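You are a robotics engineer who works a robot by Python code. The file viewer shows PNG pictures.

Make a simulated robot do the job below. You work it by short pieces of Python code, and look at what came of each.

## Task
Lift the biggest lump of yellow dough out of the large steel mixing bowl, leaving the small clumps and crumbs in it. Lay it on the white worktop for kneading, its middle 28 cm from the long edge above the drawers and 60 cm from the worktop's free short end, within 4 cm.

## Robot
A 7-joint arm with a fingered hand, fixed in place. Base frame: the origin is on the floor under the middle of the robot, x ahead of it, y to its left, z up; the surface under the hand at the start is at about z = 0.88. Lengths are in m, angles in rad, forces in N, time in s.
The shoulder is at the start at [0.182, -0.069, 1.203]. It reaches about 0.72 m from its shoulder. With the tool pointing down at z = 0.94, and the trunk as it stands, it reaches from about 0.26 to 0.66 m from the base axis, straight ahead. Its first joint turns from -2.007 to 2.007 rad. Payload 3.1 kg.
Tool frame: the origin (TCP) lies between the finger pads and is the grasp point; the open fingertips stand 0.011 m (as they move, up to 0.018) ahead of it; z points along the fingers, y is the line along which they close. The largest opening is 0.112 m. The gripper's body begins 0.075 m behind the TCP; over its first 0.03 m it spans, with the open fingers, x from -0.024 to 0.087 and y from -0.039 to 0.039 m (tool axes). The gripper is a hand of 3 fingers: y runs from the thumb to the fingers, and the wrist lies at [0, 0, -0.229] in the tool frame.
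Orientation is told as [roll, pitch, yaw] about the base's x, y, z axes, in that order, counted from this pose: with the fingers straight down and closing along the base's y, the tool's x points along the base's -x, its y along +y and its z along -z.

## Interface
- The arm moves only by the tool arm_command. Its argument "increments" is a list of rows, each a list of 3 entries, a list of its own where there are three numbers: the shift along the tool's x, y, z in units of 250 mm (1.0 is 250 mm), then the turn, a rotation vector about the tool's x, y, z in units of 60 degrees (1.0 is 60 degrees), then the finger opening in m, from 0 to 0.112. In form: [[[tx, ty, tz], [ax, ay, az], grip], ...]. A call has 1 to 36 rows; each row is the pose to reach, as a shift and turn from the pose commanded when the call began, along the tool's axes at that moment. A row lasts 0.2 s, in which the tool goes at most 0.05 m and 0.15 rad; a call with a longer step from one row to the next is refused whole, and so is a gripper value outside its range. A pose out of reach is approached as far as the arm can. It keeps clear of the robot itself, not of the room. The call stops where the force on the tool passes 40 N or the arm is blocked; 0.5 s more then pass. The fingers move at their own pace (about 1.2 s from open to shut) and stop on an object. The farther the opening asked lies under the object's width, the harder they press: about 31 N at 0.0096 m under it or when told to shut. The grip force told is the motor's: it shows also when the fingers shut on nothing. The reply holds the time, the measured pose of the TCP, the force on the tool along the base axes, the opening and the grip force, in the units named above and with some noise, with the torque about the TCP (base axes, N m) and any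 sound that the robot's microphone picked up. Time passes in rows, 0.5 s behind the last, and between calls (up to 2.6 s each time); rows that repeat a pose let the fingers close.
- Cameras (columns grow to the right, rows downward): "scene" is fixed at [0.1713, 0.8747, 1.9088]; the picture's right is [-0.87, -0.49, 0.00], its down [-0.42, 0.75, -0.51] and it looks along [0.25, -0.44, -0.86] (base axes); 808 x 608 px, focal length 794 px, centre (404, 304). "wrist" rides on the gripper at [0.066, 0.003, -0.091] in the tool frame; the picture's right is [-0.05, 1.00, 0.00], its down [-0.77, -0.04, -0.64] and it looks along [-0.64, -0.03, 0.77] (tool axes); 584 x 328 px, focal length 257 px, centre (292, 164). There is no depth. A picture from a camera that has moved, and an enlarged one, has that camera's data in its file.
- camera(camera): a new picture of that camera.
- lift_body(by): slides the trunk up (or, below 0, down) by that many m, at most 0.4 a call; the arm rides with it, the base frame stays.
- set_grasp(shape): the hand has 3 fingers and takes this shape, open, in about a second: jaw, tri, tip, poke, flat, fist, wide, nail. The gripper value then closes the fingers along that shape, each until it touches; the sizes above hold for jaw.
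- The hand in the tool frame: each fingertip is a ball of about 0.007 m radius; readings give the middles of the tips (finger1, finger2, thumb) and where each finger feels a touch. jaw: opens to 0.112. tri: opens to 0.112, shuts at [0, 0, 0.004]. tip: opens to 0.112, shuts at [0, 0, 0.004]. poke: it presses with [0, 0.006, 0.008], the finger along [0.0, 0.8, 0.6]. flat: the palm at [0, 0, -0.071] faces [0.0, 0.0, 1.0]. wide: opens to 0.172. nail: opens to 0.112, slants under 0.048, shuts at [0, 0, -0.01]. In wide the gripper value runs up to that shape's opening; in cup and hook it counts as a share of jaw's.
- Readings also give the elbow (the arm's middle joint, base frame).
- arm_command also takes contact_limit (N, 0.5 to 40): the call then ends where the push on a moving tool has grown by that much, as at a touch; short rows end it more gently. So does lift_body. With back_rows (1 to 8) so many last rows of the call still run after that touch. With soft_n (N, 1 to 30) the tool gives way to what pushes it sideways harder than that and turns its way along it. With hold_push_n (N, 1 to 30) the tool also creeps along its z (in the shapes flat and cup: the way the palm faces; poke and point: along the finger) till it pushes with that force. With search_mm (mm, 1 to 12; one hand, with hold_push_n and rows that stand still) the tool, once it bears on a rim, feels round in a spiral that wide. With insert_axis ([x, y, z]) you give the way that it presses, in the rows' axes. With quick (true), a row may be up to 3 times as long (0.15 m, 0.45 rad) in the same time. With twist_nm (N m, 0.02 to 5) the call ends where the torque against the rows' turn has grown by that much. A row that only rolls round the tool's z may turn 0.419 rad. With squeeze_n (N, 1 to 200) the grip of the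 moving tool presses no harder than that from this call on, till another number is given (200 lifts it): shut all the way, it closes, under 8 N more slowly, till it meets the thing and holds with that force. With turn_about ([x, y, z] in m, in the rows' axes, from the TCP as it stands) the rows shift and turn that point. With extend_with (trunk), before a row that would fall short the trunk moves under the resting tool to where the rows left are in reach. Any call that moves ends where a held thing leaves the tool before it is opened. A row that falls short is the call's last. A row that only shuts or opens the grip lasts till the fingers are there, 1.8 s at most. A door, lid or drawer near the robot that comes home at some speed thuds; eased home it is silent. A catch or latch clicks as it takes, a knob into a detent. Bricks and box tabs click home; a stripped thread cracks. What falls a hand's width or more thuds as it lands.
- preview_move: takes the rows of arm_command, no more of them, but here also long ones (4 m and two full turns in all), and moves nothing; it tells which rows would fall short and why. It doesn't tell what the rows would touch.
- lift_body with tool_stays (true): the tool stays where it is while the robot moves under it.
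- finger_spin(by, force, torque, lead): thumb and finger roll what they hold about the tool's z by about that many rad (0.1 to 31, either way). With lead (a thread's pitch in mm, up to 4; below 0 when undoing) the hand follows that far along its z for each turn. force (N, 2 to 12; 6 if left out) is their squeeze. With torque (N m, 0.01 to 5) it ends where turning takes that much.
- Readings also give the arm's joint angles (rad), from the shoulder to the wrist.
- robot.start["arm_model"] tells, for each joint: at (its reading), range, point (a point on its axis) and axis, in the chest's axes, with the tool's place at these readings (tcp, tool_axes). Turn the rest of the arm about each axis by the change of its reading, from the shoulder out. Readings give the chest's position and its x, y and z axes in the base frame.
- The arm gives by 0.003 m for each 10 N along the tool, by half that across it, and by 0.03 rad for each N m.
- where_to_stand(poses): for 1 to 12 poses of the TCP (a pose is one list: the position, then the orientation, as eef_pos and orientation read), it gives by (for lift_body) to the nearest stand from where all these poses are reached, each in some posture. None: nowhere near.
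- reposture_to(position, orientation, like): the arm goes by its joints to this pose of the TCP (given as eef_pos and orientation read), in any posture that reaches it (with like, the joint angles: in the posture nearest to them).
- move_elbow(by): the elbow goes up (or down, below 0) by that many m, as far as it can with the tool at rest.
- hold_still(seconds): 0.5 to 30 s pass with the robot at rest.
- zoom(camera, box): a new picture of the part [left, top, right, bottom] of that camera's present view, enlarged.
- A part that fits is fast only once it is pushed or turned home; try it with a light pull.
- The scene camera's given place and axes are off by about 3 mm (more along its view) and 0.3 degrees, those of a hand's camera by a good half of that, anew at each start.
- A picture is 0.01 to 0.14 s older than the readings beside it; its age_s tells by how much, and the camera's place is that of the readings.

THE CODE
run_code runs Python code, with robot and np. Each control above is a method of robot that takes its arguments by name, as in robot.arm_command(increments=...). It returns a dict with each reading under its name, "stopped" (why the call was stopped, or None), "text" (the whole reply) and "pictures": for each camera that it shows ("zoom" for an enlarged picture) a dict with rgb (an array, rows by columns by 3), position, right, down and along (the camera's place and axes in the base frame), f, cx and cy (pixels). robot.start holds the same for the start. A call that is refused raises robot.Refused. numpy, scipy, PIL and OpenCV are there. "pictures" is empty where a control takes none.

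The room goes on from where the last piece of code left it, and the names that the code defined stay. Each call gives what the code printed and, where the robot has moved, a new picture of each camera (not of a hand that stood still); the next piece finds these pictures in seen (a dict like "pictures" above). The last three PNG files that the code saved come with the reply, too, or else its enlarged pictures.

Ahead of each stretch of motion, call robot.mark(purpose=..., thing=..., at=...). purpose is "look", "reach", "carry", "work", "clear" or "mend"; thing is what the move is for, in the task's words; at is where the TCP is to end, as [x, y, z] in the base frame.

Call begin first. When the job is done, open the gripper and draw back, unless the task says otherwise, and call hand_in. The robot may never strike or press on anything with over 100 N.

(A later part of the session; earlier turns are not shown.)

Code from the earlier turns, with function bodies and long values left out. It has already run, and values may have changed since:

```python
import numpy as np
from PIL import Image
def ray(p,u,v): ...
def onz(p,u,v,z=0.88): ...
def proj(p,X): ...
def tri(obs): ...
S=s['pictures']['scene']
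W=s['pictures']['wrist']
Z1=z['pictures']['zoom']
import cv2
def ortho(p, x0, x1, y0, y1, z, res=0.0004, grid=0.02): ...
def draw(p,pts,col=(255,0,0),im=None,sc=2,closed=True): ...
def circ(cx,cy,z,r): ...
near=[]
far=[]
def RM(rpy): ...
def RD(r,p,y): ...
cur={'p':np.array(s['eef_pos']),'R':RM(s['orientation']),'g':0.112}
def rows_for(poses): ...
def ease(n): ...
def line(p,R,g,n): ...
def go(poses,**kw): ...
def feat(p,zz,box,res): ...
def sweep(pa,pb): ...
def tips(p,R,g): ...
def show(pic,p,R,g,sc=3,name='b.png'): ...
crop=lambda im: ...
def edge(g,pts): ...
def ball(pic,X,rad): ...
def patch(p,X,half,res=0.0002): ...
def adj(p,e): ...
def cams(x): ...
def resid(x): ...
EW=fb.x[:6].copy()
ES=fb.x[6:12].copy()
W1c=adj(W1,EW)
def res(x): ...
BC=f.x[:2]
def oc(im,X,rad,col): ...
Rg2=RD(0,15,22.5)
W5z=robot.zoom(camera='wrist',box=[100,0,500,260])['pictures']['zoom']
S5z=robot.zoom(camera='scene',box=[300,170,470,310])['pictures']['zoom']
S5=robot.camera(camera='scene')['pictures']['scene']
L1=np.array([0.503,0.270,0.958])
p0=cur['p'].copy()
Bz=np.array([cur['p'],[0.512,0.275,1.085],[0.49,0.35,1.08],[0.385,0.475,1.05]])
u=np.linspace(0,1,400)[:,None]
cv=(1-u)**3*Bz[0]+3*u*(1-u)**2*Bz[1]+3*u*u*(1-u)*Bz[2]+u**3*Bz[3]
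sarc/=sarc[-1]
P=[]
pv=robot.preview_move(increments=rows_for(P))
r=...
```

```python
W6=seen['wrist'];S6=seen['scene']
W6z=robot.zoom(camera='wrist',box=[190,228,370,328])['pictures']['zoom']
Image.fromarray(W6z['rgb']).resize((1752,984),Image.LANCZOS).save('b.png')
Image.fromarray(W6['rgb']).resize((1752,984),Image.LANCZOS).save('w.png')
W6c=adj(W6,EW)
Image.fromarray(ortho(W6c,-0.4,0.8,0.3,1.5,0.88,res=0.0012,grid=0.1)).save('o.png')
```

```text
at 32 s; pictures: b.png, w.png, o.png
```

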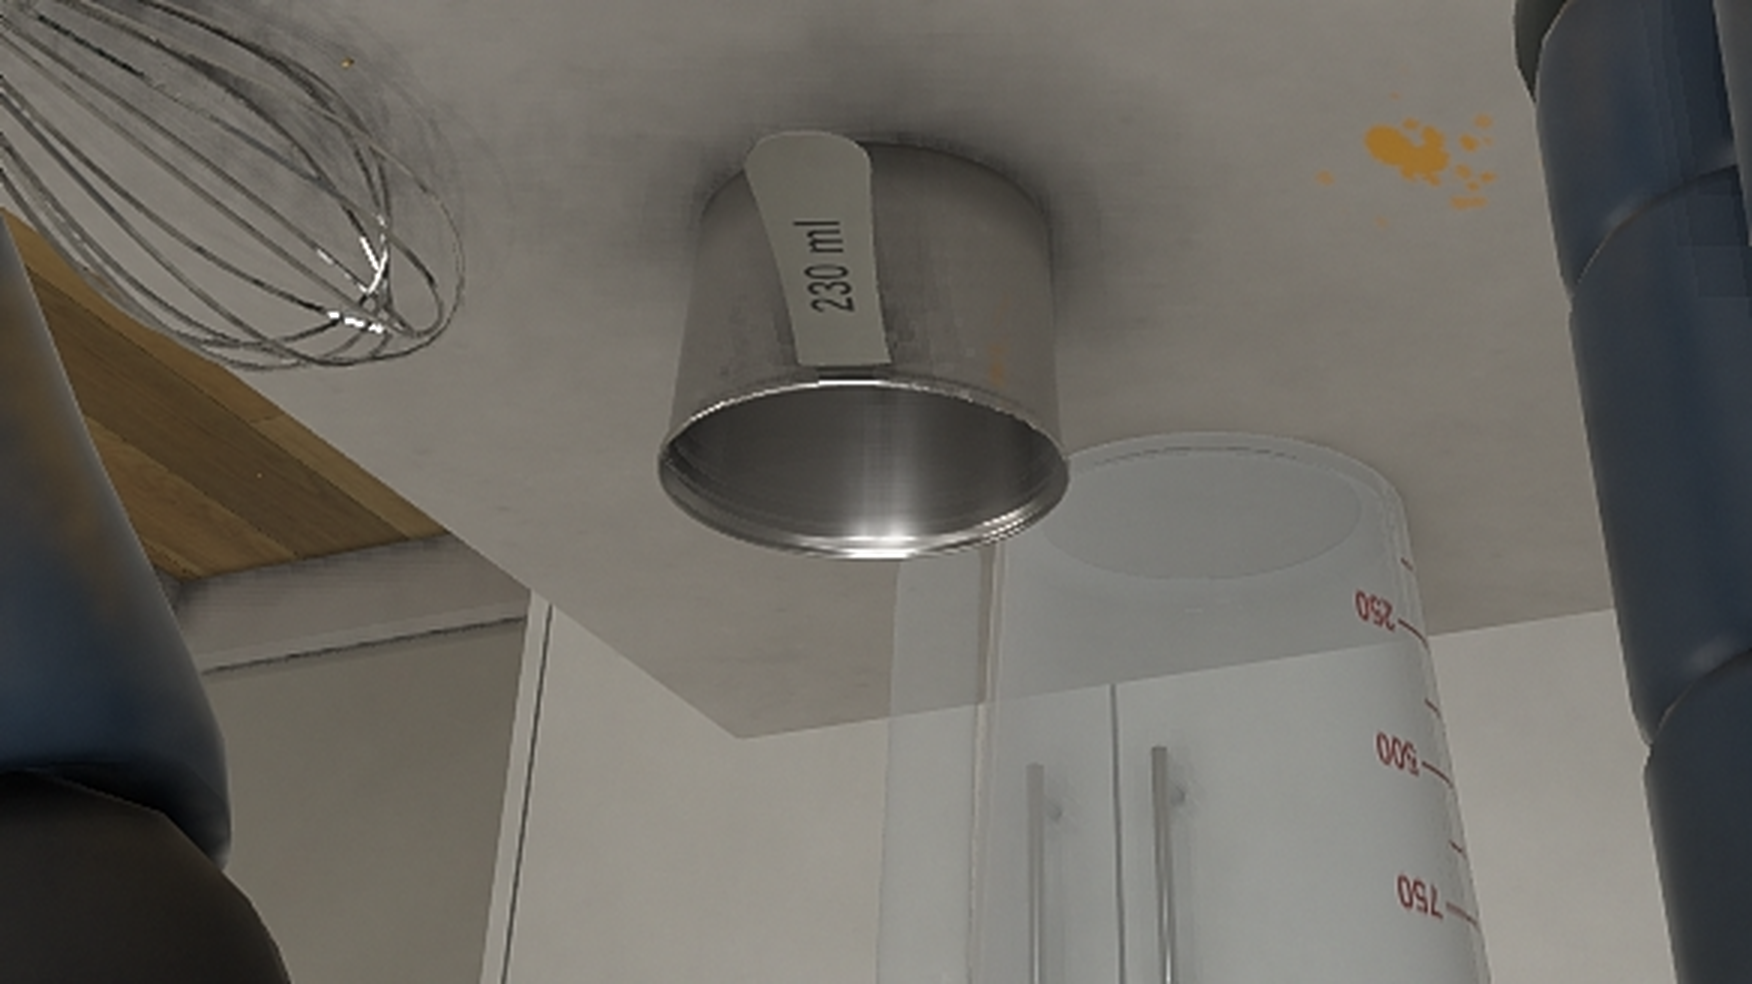

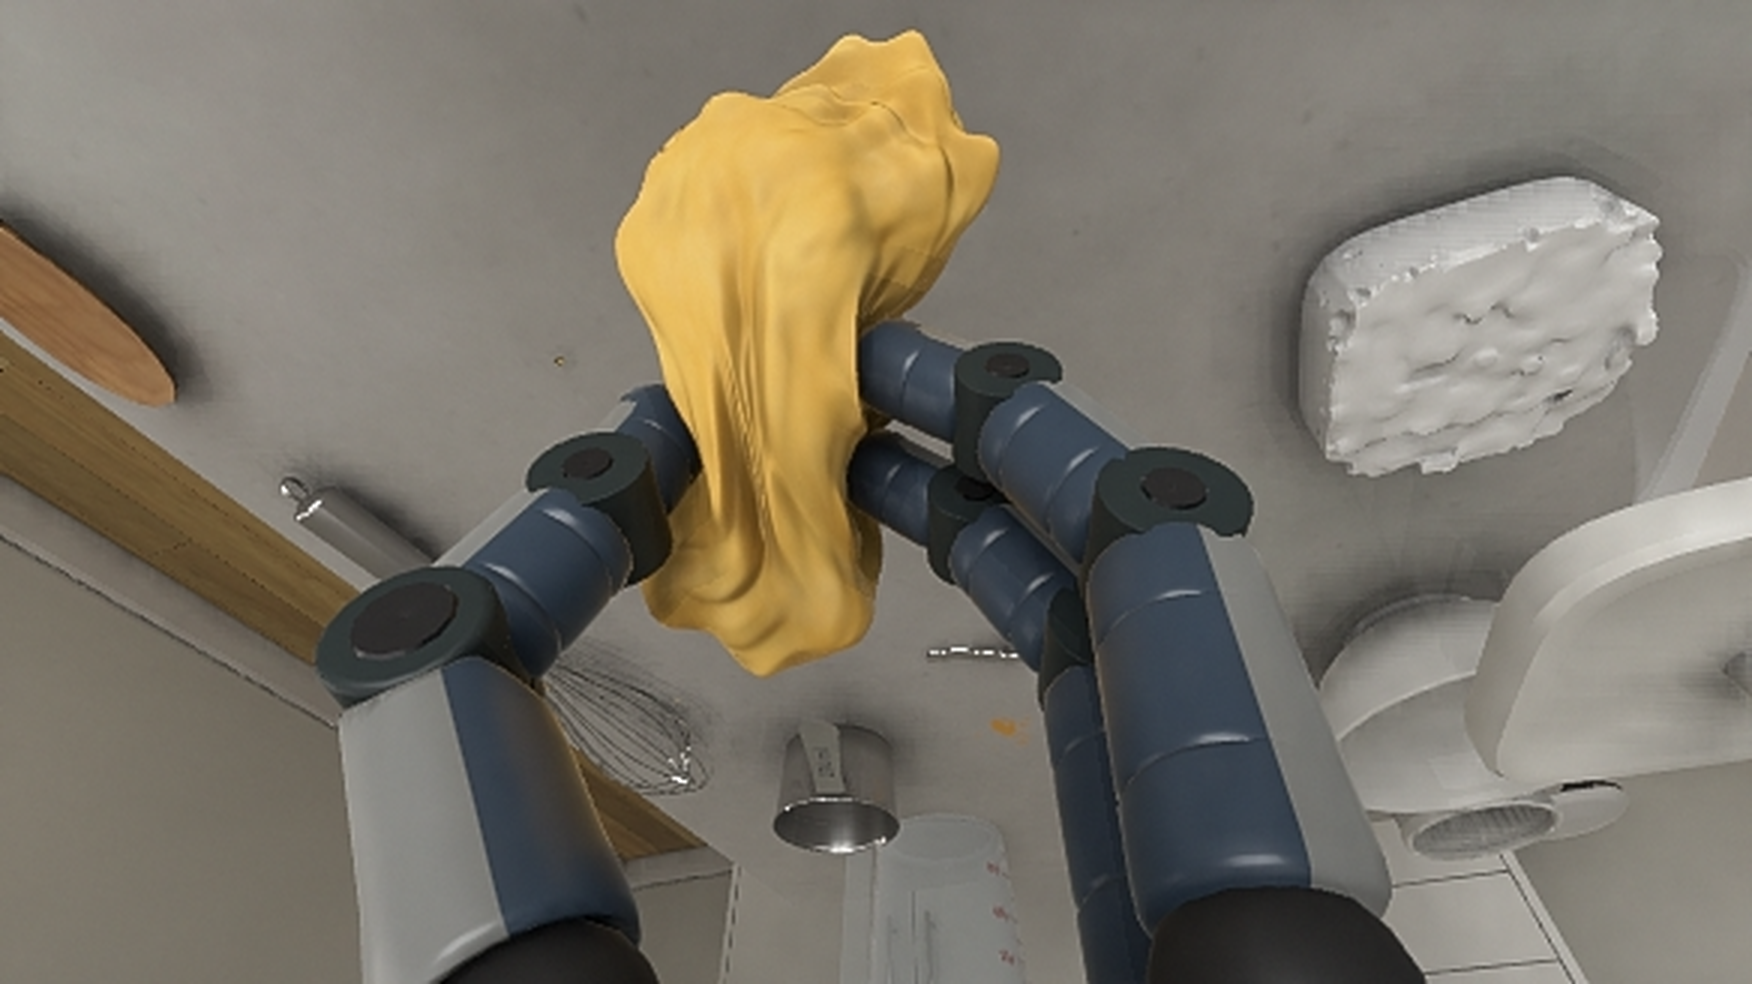

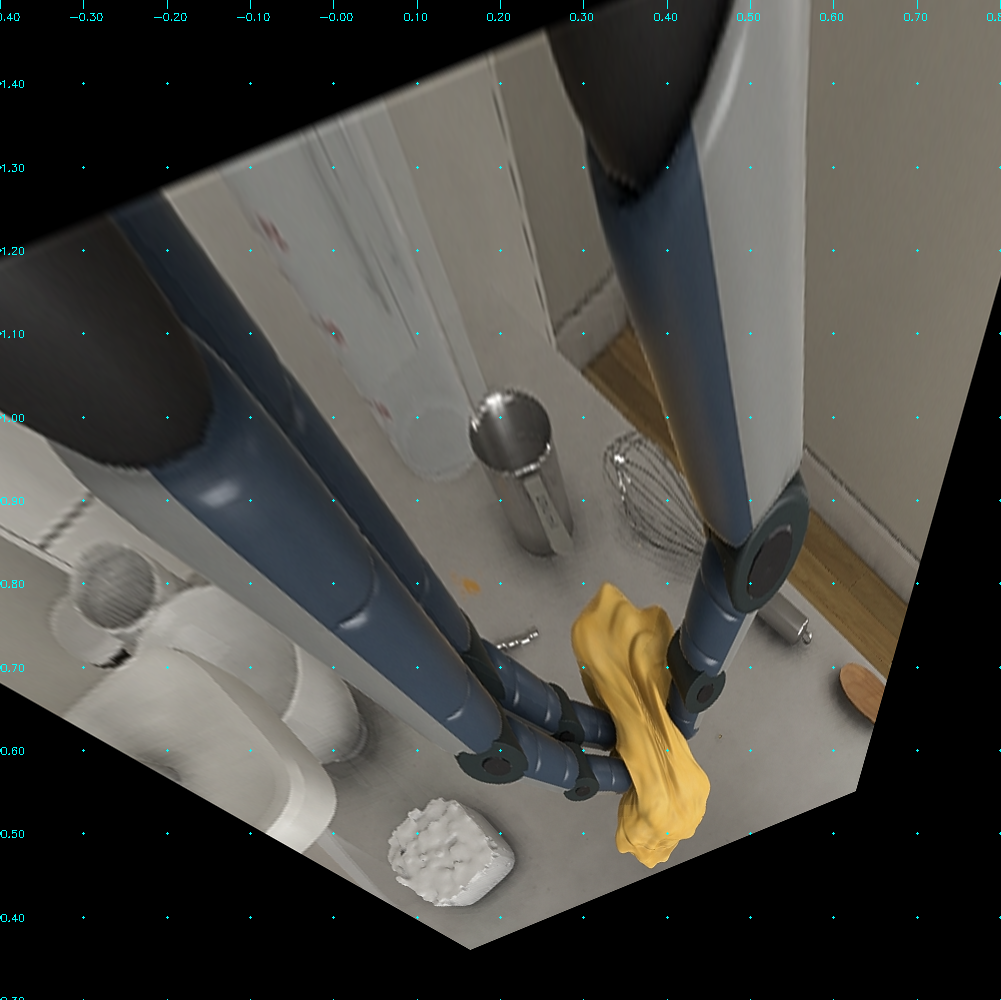

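```python
W6zc=adj(W6z,EW);Sc=adj(S,ES);Wc=adj(W,EW)
sd=lambda P:(round(float((-P[0]+P[1])/2**.5),4),round(float((P[0]+P[1])/2**.5),4))
X,e=tri([(Sc,313,455.5),(W6c,560/3,361/3)]);print('crumb',X,e)
X,e=tri([(Sc,392,147),(Wc,300,161),(W1c,70,152)]);print('scraper',X,e)
for zt in(0.875,0.88,0.885):
    print('z',zt)
    print(' end',[sd(onz(W6zc,u/3,v/3,zt)) for u,v in[(740,738),(888,717),(1112,683),(1430,636),(1612,609)]])
    print(' far (wrist)',[sd(onz(W6zc,u/3,v/3,zt)) for u,v in[(530,590),(445,532),(300,425)]],sd(onz(W6c,100/3,405/3,zt)))
    N=[onz(Sc,*proj(S,p),zt) for p in near];F=[onz(Sc,*proj(S,p),zt) for p in far]
    print(' near (scene)',sd(N[0]),sd(N[-1]),' far (scene)',sd(F[0]),sd(F[-1]))
    print(' near (wrist)',sd(onz(Wc,298,0,zt)),sd(onz(Wc,175,156,zt)))
```

```text
crumb [0.4626278  0.61374411 0.88345546] [array([-0.2, -0.1]), array([0.3, 0. ])]
scraper [0.64269357 0.08435171 0.88245411] [array([ 0.2, -0.3]), array([-0.1,  0.1]), array([0.9, 0.1])]
z 0.875
 end [(0.7071, 0.9593), (0.7079, 0.9116), (0.7076, 0.8416), (0.708, 0.7486), (0.7082, 0.6982)]
 far (wrist) [(0.5859, 0.9608), (0.5447, 0.962), (0.4777, 0.9613)] (0.0536, 0.9616)
 near (scene) (-0.54, 0.3251) (0.0067, 0.3257)  far (scene) (-0.5529, 0.9555) (0.2257, 0.9566)
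 near (wrist) (-0.2004, 0.3264) (-0.5572, 0.326)
z 0.88
 end [(0.6935, 0.952), (0.6943, 0.9053), (0.694, 0.8367), (0.6944, 0.7454), (0.6946, 0.696)]
 far (wrist) [(0.5747, 0.9536), (0.5343, 0.9547), (0.4685, 0.9541)] (0.0525, 0.9543)
 near (scene) (-0.535, 0.3271) (0.0091, 0.3277)  far (scene) (-0.5478, 0.9544) (0.227, 0.9555)
 near (wrist) (-0.2, 0.3259) (-0.5524, 0.3255)
z 0.885
 end [(0.6799, 0.9448), (0.6807, 0.8989), (0.6804, 0.8317), (0.6808, 0.7422), (0.681, 0.6938)]
 far (wrist) [(0.5634, 0.9463), (0.5238, 0.9475), (0.4593, 0.9468)] (0.0514, 0.9471)
 near (scene) (-0.5299, 0.3291) (0.0114, 0.3297)  far (scene) (-0.5427, 0.9534) (0.2283, 0.9545)
 near (wrist) (-0.1997, 0.3254) (-0.5476, 0.325)
at 32 s; pictures: none, as the robot has not moved
```

```python
TGT=np.array([(0.6065-0.094)/2**.5,(0.6065+0.094)/2**.5]);print(TGT)
def dmask(rgb):
    h=cv2.cvtColor(np.ascontiguousarray(rgb),cv2.COLOR_RGB2HSV)
    m=((h[...,0]>14)&(h[...,0]<28)&(h[...,1]>120)&(h[...,2]>110)).astype(np.uint8)
    n,lab,st,_=cv2.connectedComponentsWithStats(m);return lab==(1+np.argmax(st[1:,4]))
pn=np.array(r['eef_pos']);Rn=RM(r['orientation'])
for dz in(0,0.005,0.01):
    o=ortho(W6c,0.3,0.5,0.38,0.58,pn[2]+dz,res=0.0005,grid=0);m=dmask(o)
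    ii,jj=np.nonzero(m);c=np.array([0.3+jj.mean()*0.0005,0.58-ii.mean()*0.0005,pn[2]+dz])
    print(dz,c,Rn.T@(c-pn),m.sum()*0.0005**2)
Image.fromarray(np.hstack([ortho(W6c,0.3,0.5,0.38,0.58,pn[2]+0.005,res=0.0004),ortho(adj(S6,ES),0.3,0.5,0.38,0.58,pn[2]+0.005,res=0.0004)])).save('o.png')
```

```text
[0.36239223 0.4953283 ]
0 [0.39863964 0.48264717 1.0512    ] [-0.00115927 -0.01536941  0.00014393] 0.002921
0.005 [0.39949088 0.47842403 1.0562    ] [ 0.00266282 -0.01437781 -0.00514454] 0.00258975
0.01 [0.40035604 0.47409671 1.0612    ] [ 0.00658497 -0.01335483 -0.01044024] 0.0022775
at 32 s; pictures: o.png
```

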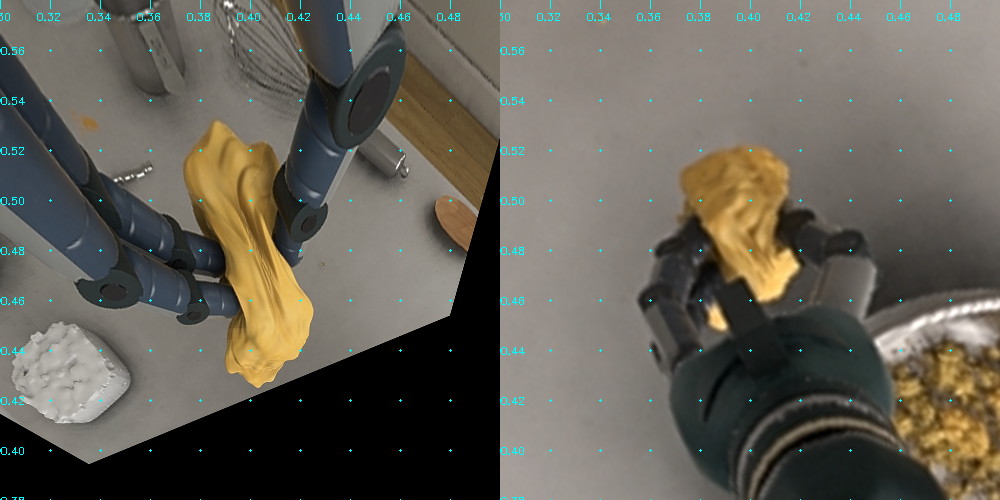

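```python
Rp=RD(0,-2,115);PL=np.array([0.347,0.495,0.897])
robot.mark(purpose='carry',thing='biggest lump of yellow dough',at=PL.tolist())
p0=cur['p'].copy();p1=np.array([PL[0],PL[1],0.918]);P=[]
for e in ease(7):
    h=1-(1-e)**1.6
    P.append((p0+(p1-p0)*np.array([h,h,e]),RD(0,-4+2*e,115),cur['g']))
r=go(P)
if not r['stopped']:
    r=go([([PL[0],PL[1],zz],Rp,cur['g']) for zz in np.linspace(0.918,PL[2],6)[1:]],contact_limit=2.5)
```

```text
clock: 33.8
eef_pos: [0.3459, 0.4952, 0.9186]
orientation: [-0.002, -0.04, 2.006]
ft_force: [0.8, -0.7, -2.4]
ft_torque: [0.02, -0.01, -0.04]
grip_width: 0.0193
grip_force: 0.9
shape: jaw
fingertips: [[0.0102, 0.002, 0.0039], [-0.0097, -0.0013, 0.0045], [0.0, -0.0332, 0.0038]]
joint angles: [-0.447, -0.759, 1.349, 0.731, 0.031, 1.03, -2.388]
elbow: [0.272, 0.2826, 1.2323]
joints allow a turn about the tool's z of: [5.585, -0.524]
trunk travel left (down, up): [-0.8, 0.19]
chest position: [0.0021, 0.0045, 1.2114]
chest axes: [[1.0, 0.0, -0.0012], [0.0, 1.0, -0.0036], [0.0012, 0.0036, 1.0]]
clock: 35.1
eef_pos: [0.3463, 0.493, 0.9084]
orientation: [-0.002, -0.04, 2.007]
ft_force: [-0.3, 0.3, 0.3]
ft_torque: [-0.01, 0.01, 0.01]
grip_width: 0.0195
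grip_force: 0.5
shape: jaw
fingertips: [[0.0102, 0.002, 0.0039], [-0.0097, -0.0013, 0.0045], [0.0, -0.0332, 0.0038]]
joint angles: [-0.454, -0.749, 1.372, 0.728, 0.031, 1.011, -2.389]
elbow: [0.2714, 0.2834, 1.2254]
joints allow a turn about the tool's z of: [5.585, -0.524]
trunk travel left (down, up): [-0.789, 0.201]
chest position: [0.0021, 0.0044, 1.2114]
chest axes: [[1.0, 0.0, -0.0012], [0.0, 1.0, -0.0035], [0.0012, 0.0035, 1.0]]
stopped in row 4: the force on the tool changed by as much as was asked; the commanded pose now lies on the row's line, as far along as the tool got
at 35 s; pictures: scene, wrist
```

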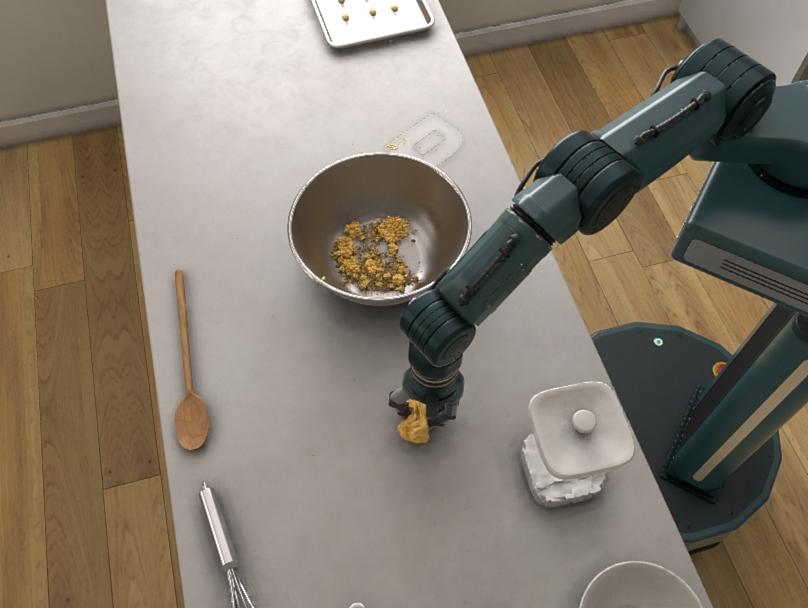

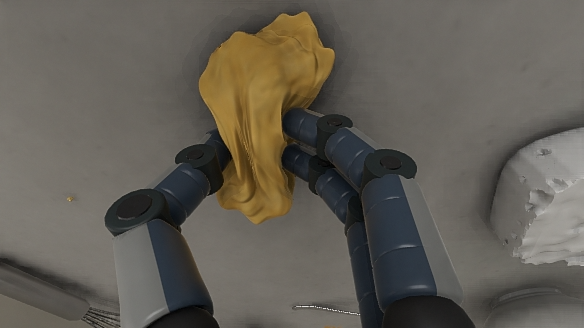

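```python
cur['p']=np.array([0.347,0.495,0.908]);cur['R']=Rp
q=np.array([0.347,0.495,0.905])
robot.mark(purpose='clear',thing='biggest lump of yellow dough',at=q.tolist())
r=go([(q,Rp,cur['g']),(q,Rp,0.045),(q,Rp,0.07),(q,Rp,0.10)])
```

```text
clock: 37.6
eef_pos: [0.3463, 0.4945, 0.9052]
orientation: [-0.002, -0.04, 2.007]
ft_force: [-0.1, 0.2, -0.2]
mean force: [-0.09, 0.25, -0.18]
ft_torque: [-0.01, -0.02, 0.0]
grip_width: 0.1005
grip_force: 0.1
shape: jaw
fingertips: [[0.0102, 0.0567, 0.0038], [-0.0095, 0.0557, 0.0044], [-0.0006, -0.0578, 0.0034]]
joint angles: [-0.461, -0.74, 1.382, 0.723, 0.031, 1.007, -2.393]
elbow: [0.2709, 0.2853, 1.2242]
joints allow a turn about the tool's z of: [5.585, -0.524]
trunk travel left (down, up): [-0.789, 0.201]
chest position: [0.0021, 0.0044, 1.2114]
chest axes: [[1.0, 0.0, -0.0011], [0.0, 1.0, -0.0035], [0.0011, 0.0035, 1.0]]
at 38 s; pictures: scene, wrist
```

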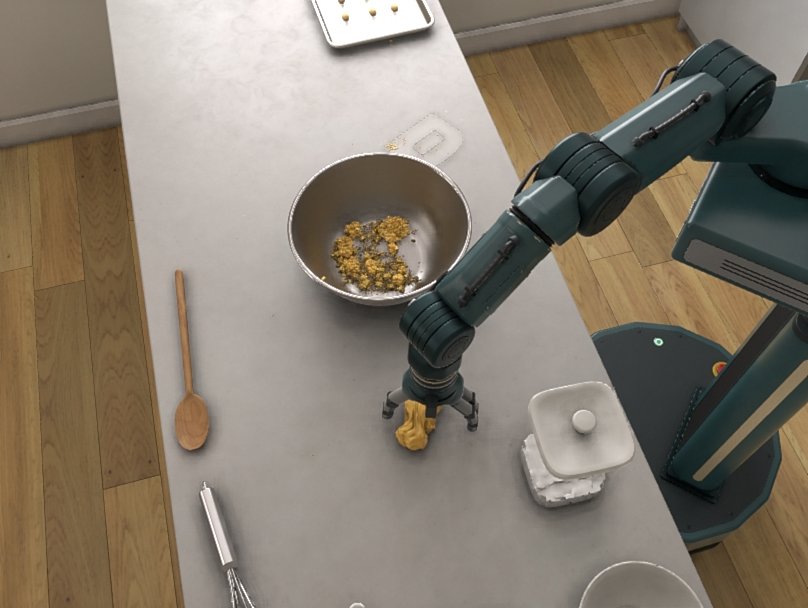

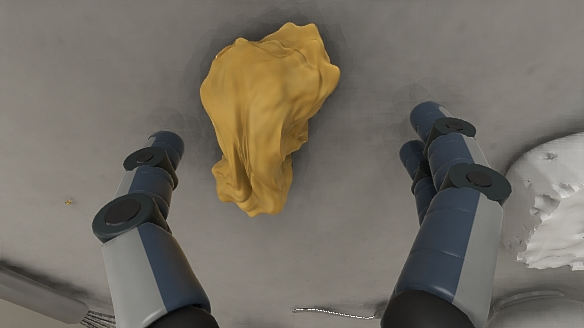

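```python
W7=seen['wrist']
UP=np.array([0.365,0.43,1.10])
robot.mark(purpose='clear',thing='biggest lump of yellow dough',at=UP.tolist())
p0=cur['p'].copy();P=[]
for e in ease(7):
    P.append((p0+(UP-p0)*np.array([e**2,e**2,e]),Rp,0.10))
r=go(P)
W8=robot.camera(camera='wrist')['pictures']['wrist']
S8=robot.camera(camera='scene')['pictures']['scene']
S8z=robot.zoom(camera='scene',box=[355,380,475,470])['pictures']['zoom']
Bz_=robot.zoom(camera='scene',box=[270,130,490,320])['pictures']['zoom']
Image.fromarray(np.hstack([Z1['rgb'],Bz_['rgb']])).save('a.png')
bx=(0.26,0.46,0.40,0.60)
os_=[ortho(adj(S8z,ES),*bx,0.897,res=0.0004),ortho(adj(W8,EW),*bx,0.897,res=0.0004)]
for p in(adj(S8z,ES),adj(W8,EW)):
    m=dmask(ortho(p,*bx,0.897,res=0.0004,grid=0));ii,jj=np.nonzero(m)
    c=np.array([bx[0]+jj.mean()*0.0004,bx[3]-ii.mean()*0.0004]);s_,d_=sd(c)
    print(c,'from drawer edge',d_-0.3265,'from free end',0.694-s_)
Image.fromarray(np.hstack(os_)).save('o.png')
Image.fromarray(S8['rgb']).resize((1616,1216),Image.LANCZOS).save('s.png')
```

```text
clock: 39.5
eef_pos: [0.3619, 0.4289, 1.1003]
orientation: [-0.002, -0.04, 2.007]
ft_force: [0.6, 0.6, 0.3]
ft_torque: [0.0, 0.0, -0.03]
grip_width: 0.1006
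grip_force: 0.0
shape: jaw
fingertips: [[0.0102, 0.0567, 0.0038], [-0.0096, 0.0566, 0.0055], [-0.0006, -0.0578, 0.0034]]
joint angles: [-0.204, -0.962, 0.813, 0.981, 0.028, 1.316, -2.419]
elbow: [0.2754, 0.2087, 1.3491]
joints allow a turn about the tool's z of: [5.585, -0.524]
trunk travel left (down, up): [-0.789, 0.201]
chest position: [0.0021, 0.0043, 1.211]
chest axes: [[1.0, 0.0, -0.0012], [0.0, 1.0, -0.0028], [0.0012, 0.0028, 1.0]]
[0.36037798 0.50058543] from drawer edge 0.2823 from free end 0.5949
[0.36136044 0.50037195] from drawer edge 0.28279999999999994 from free end 0.5956999999999999
at 39 s; pictures: scene, wrist, a.png, o.png, s.png
```

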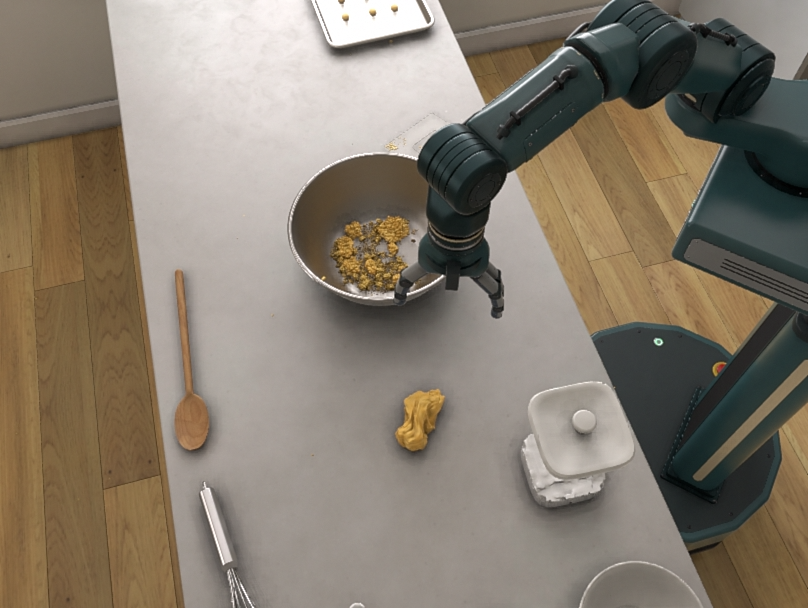

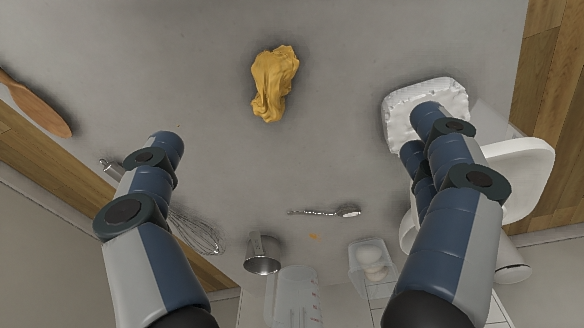

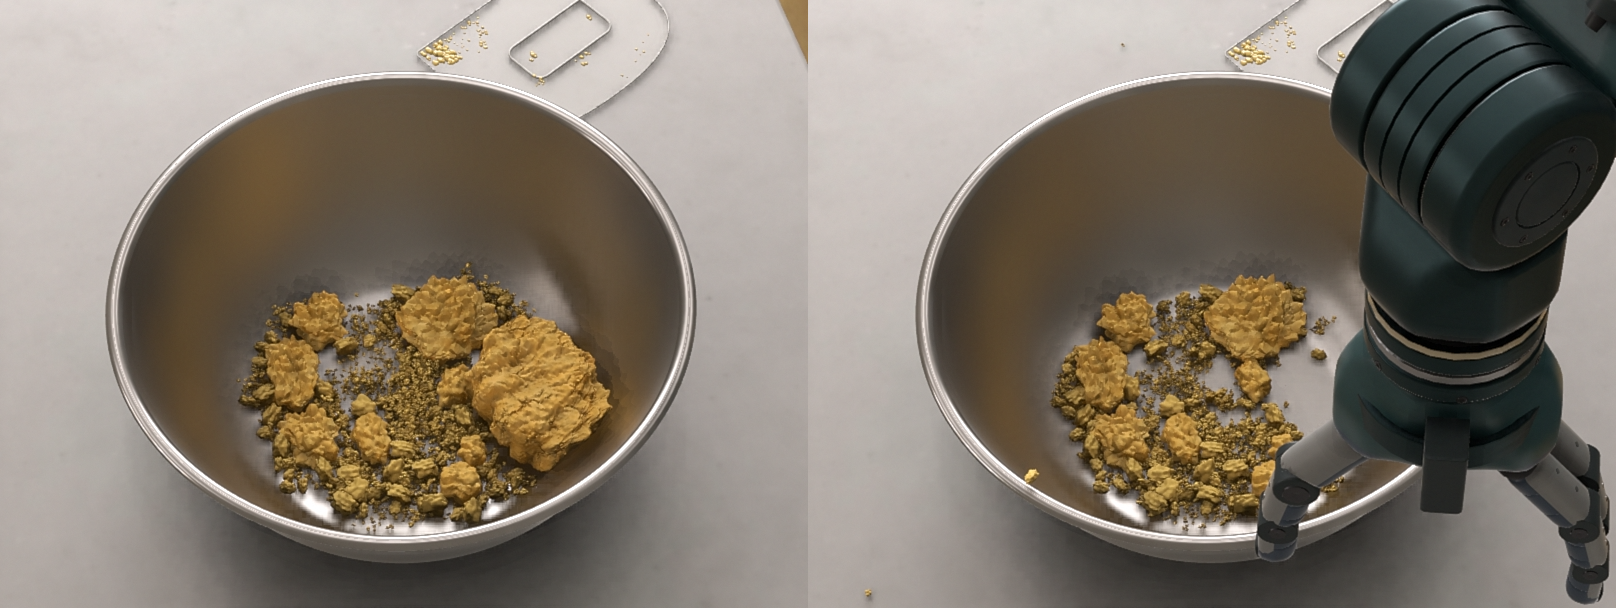

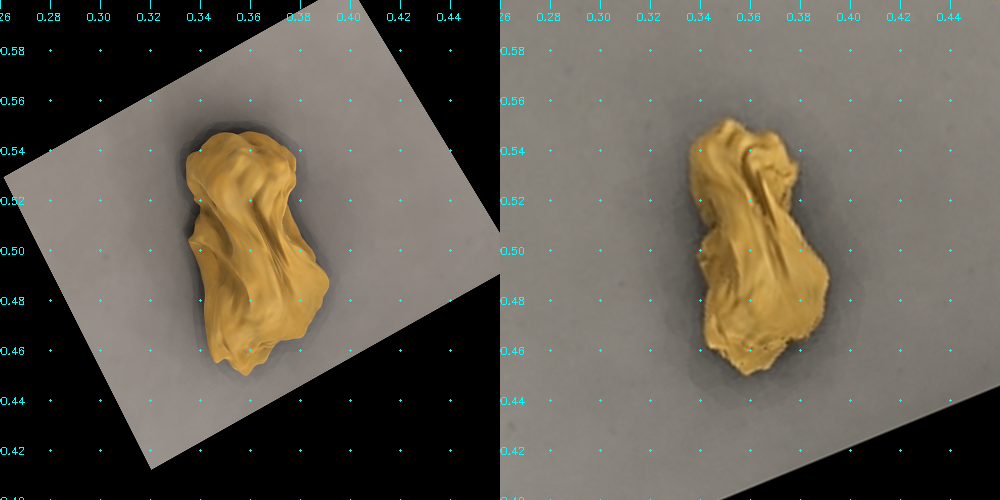

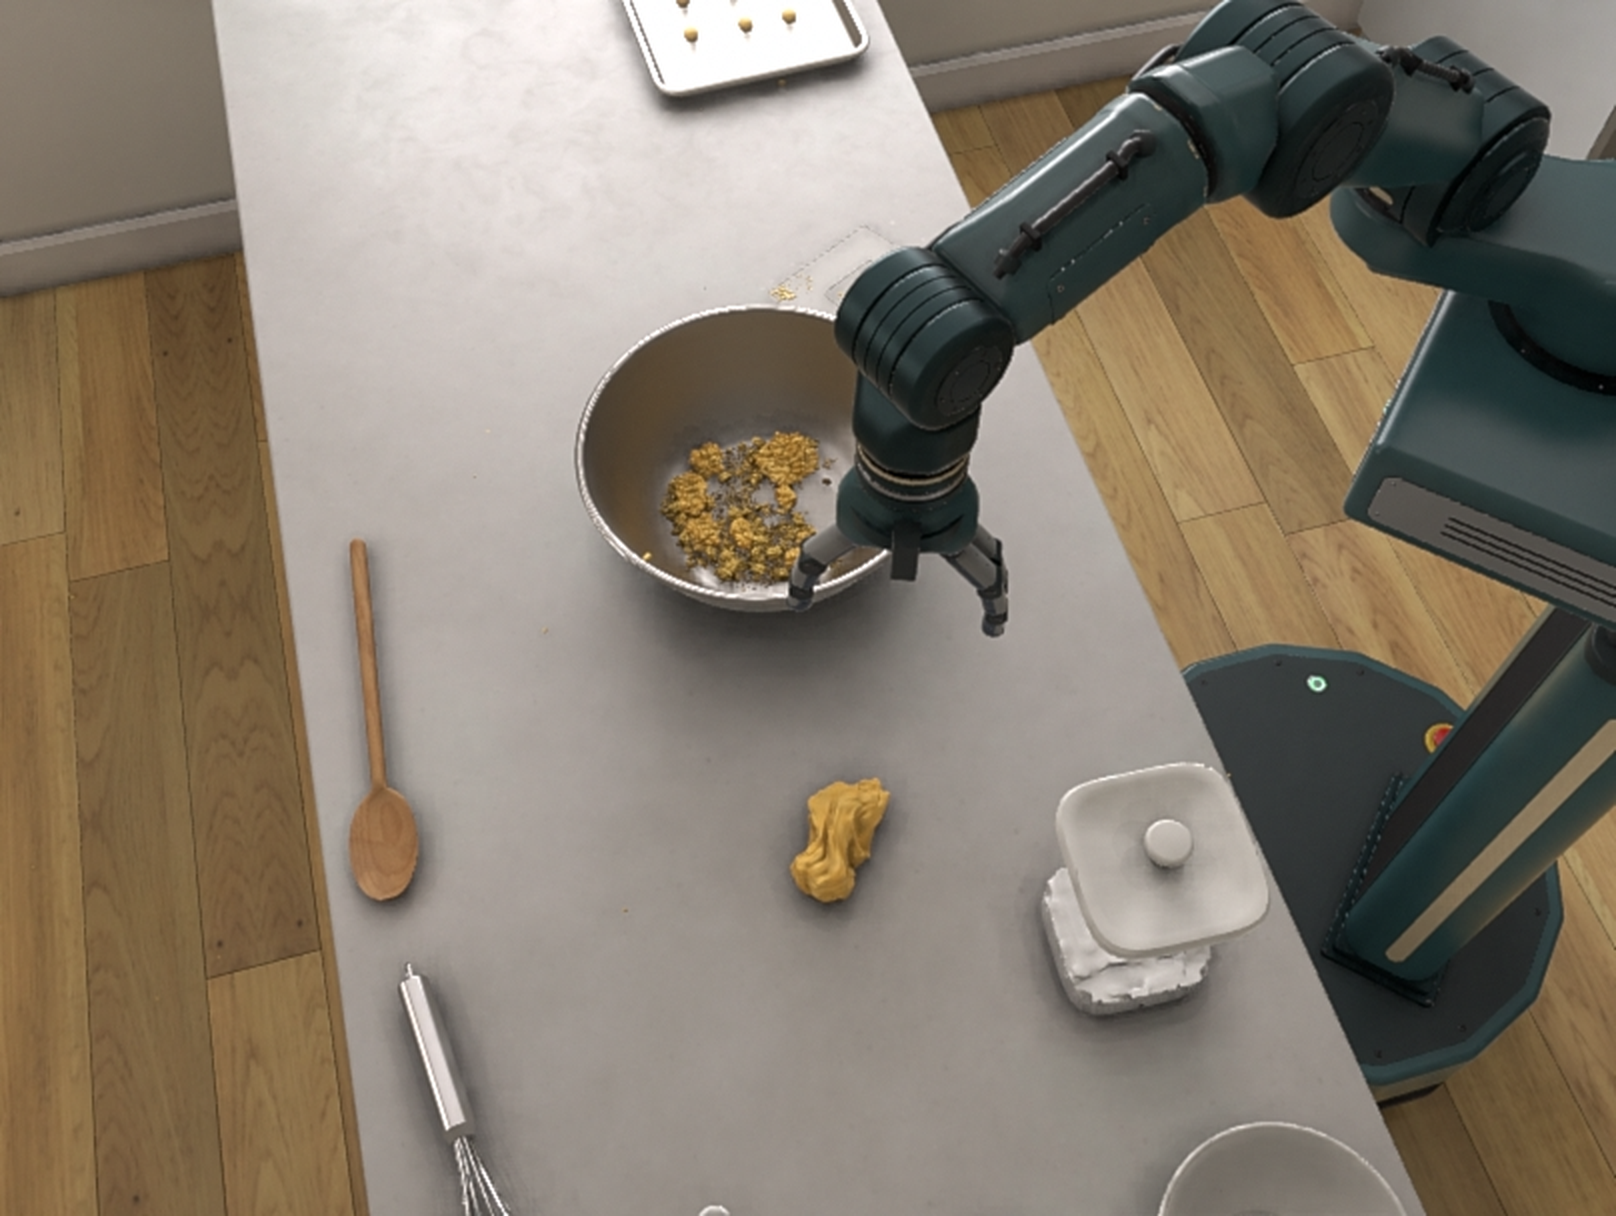

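Request:
hand_in()

```text
Handed in.
```

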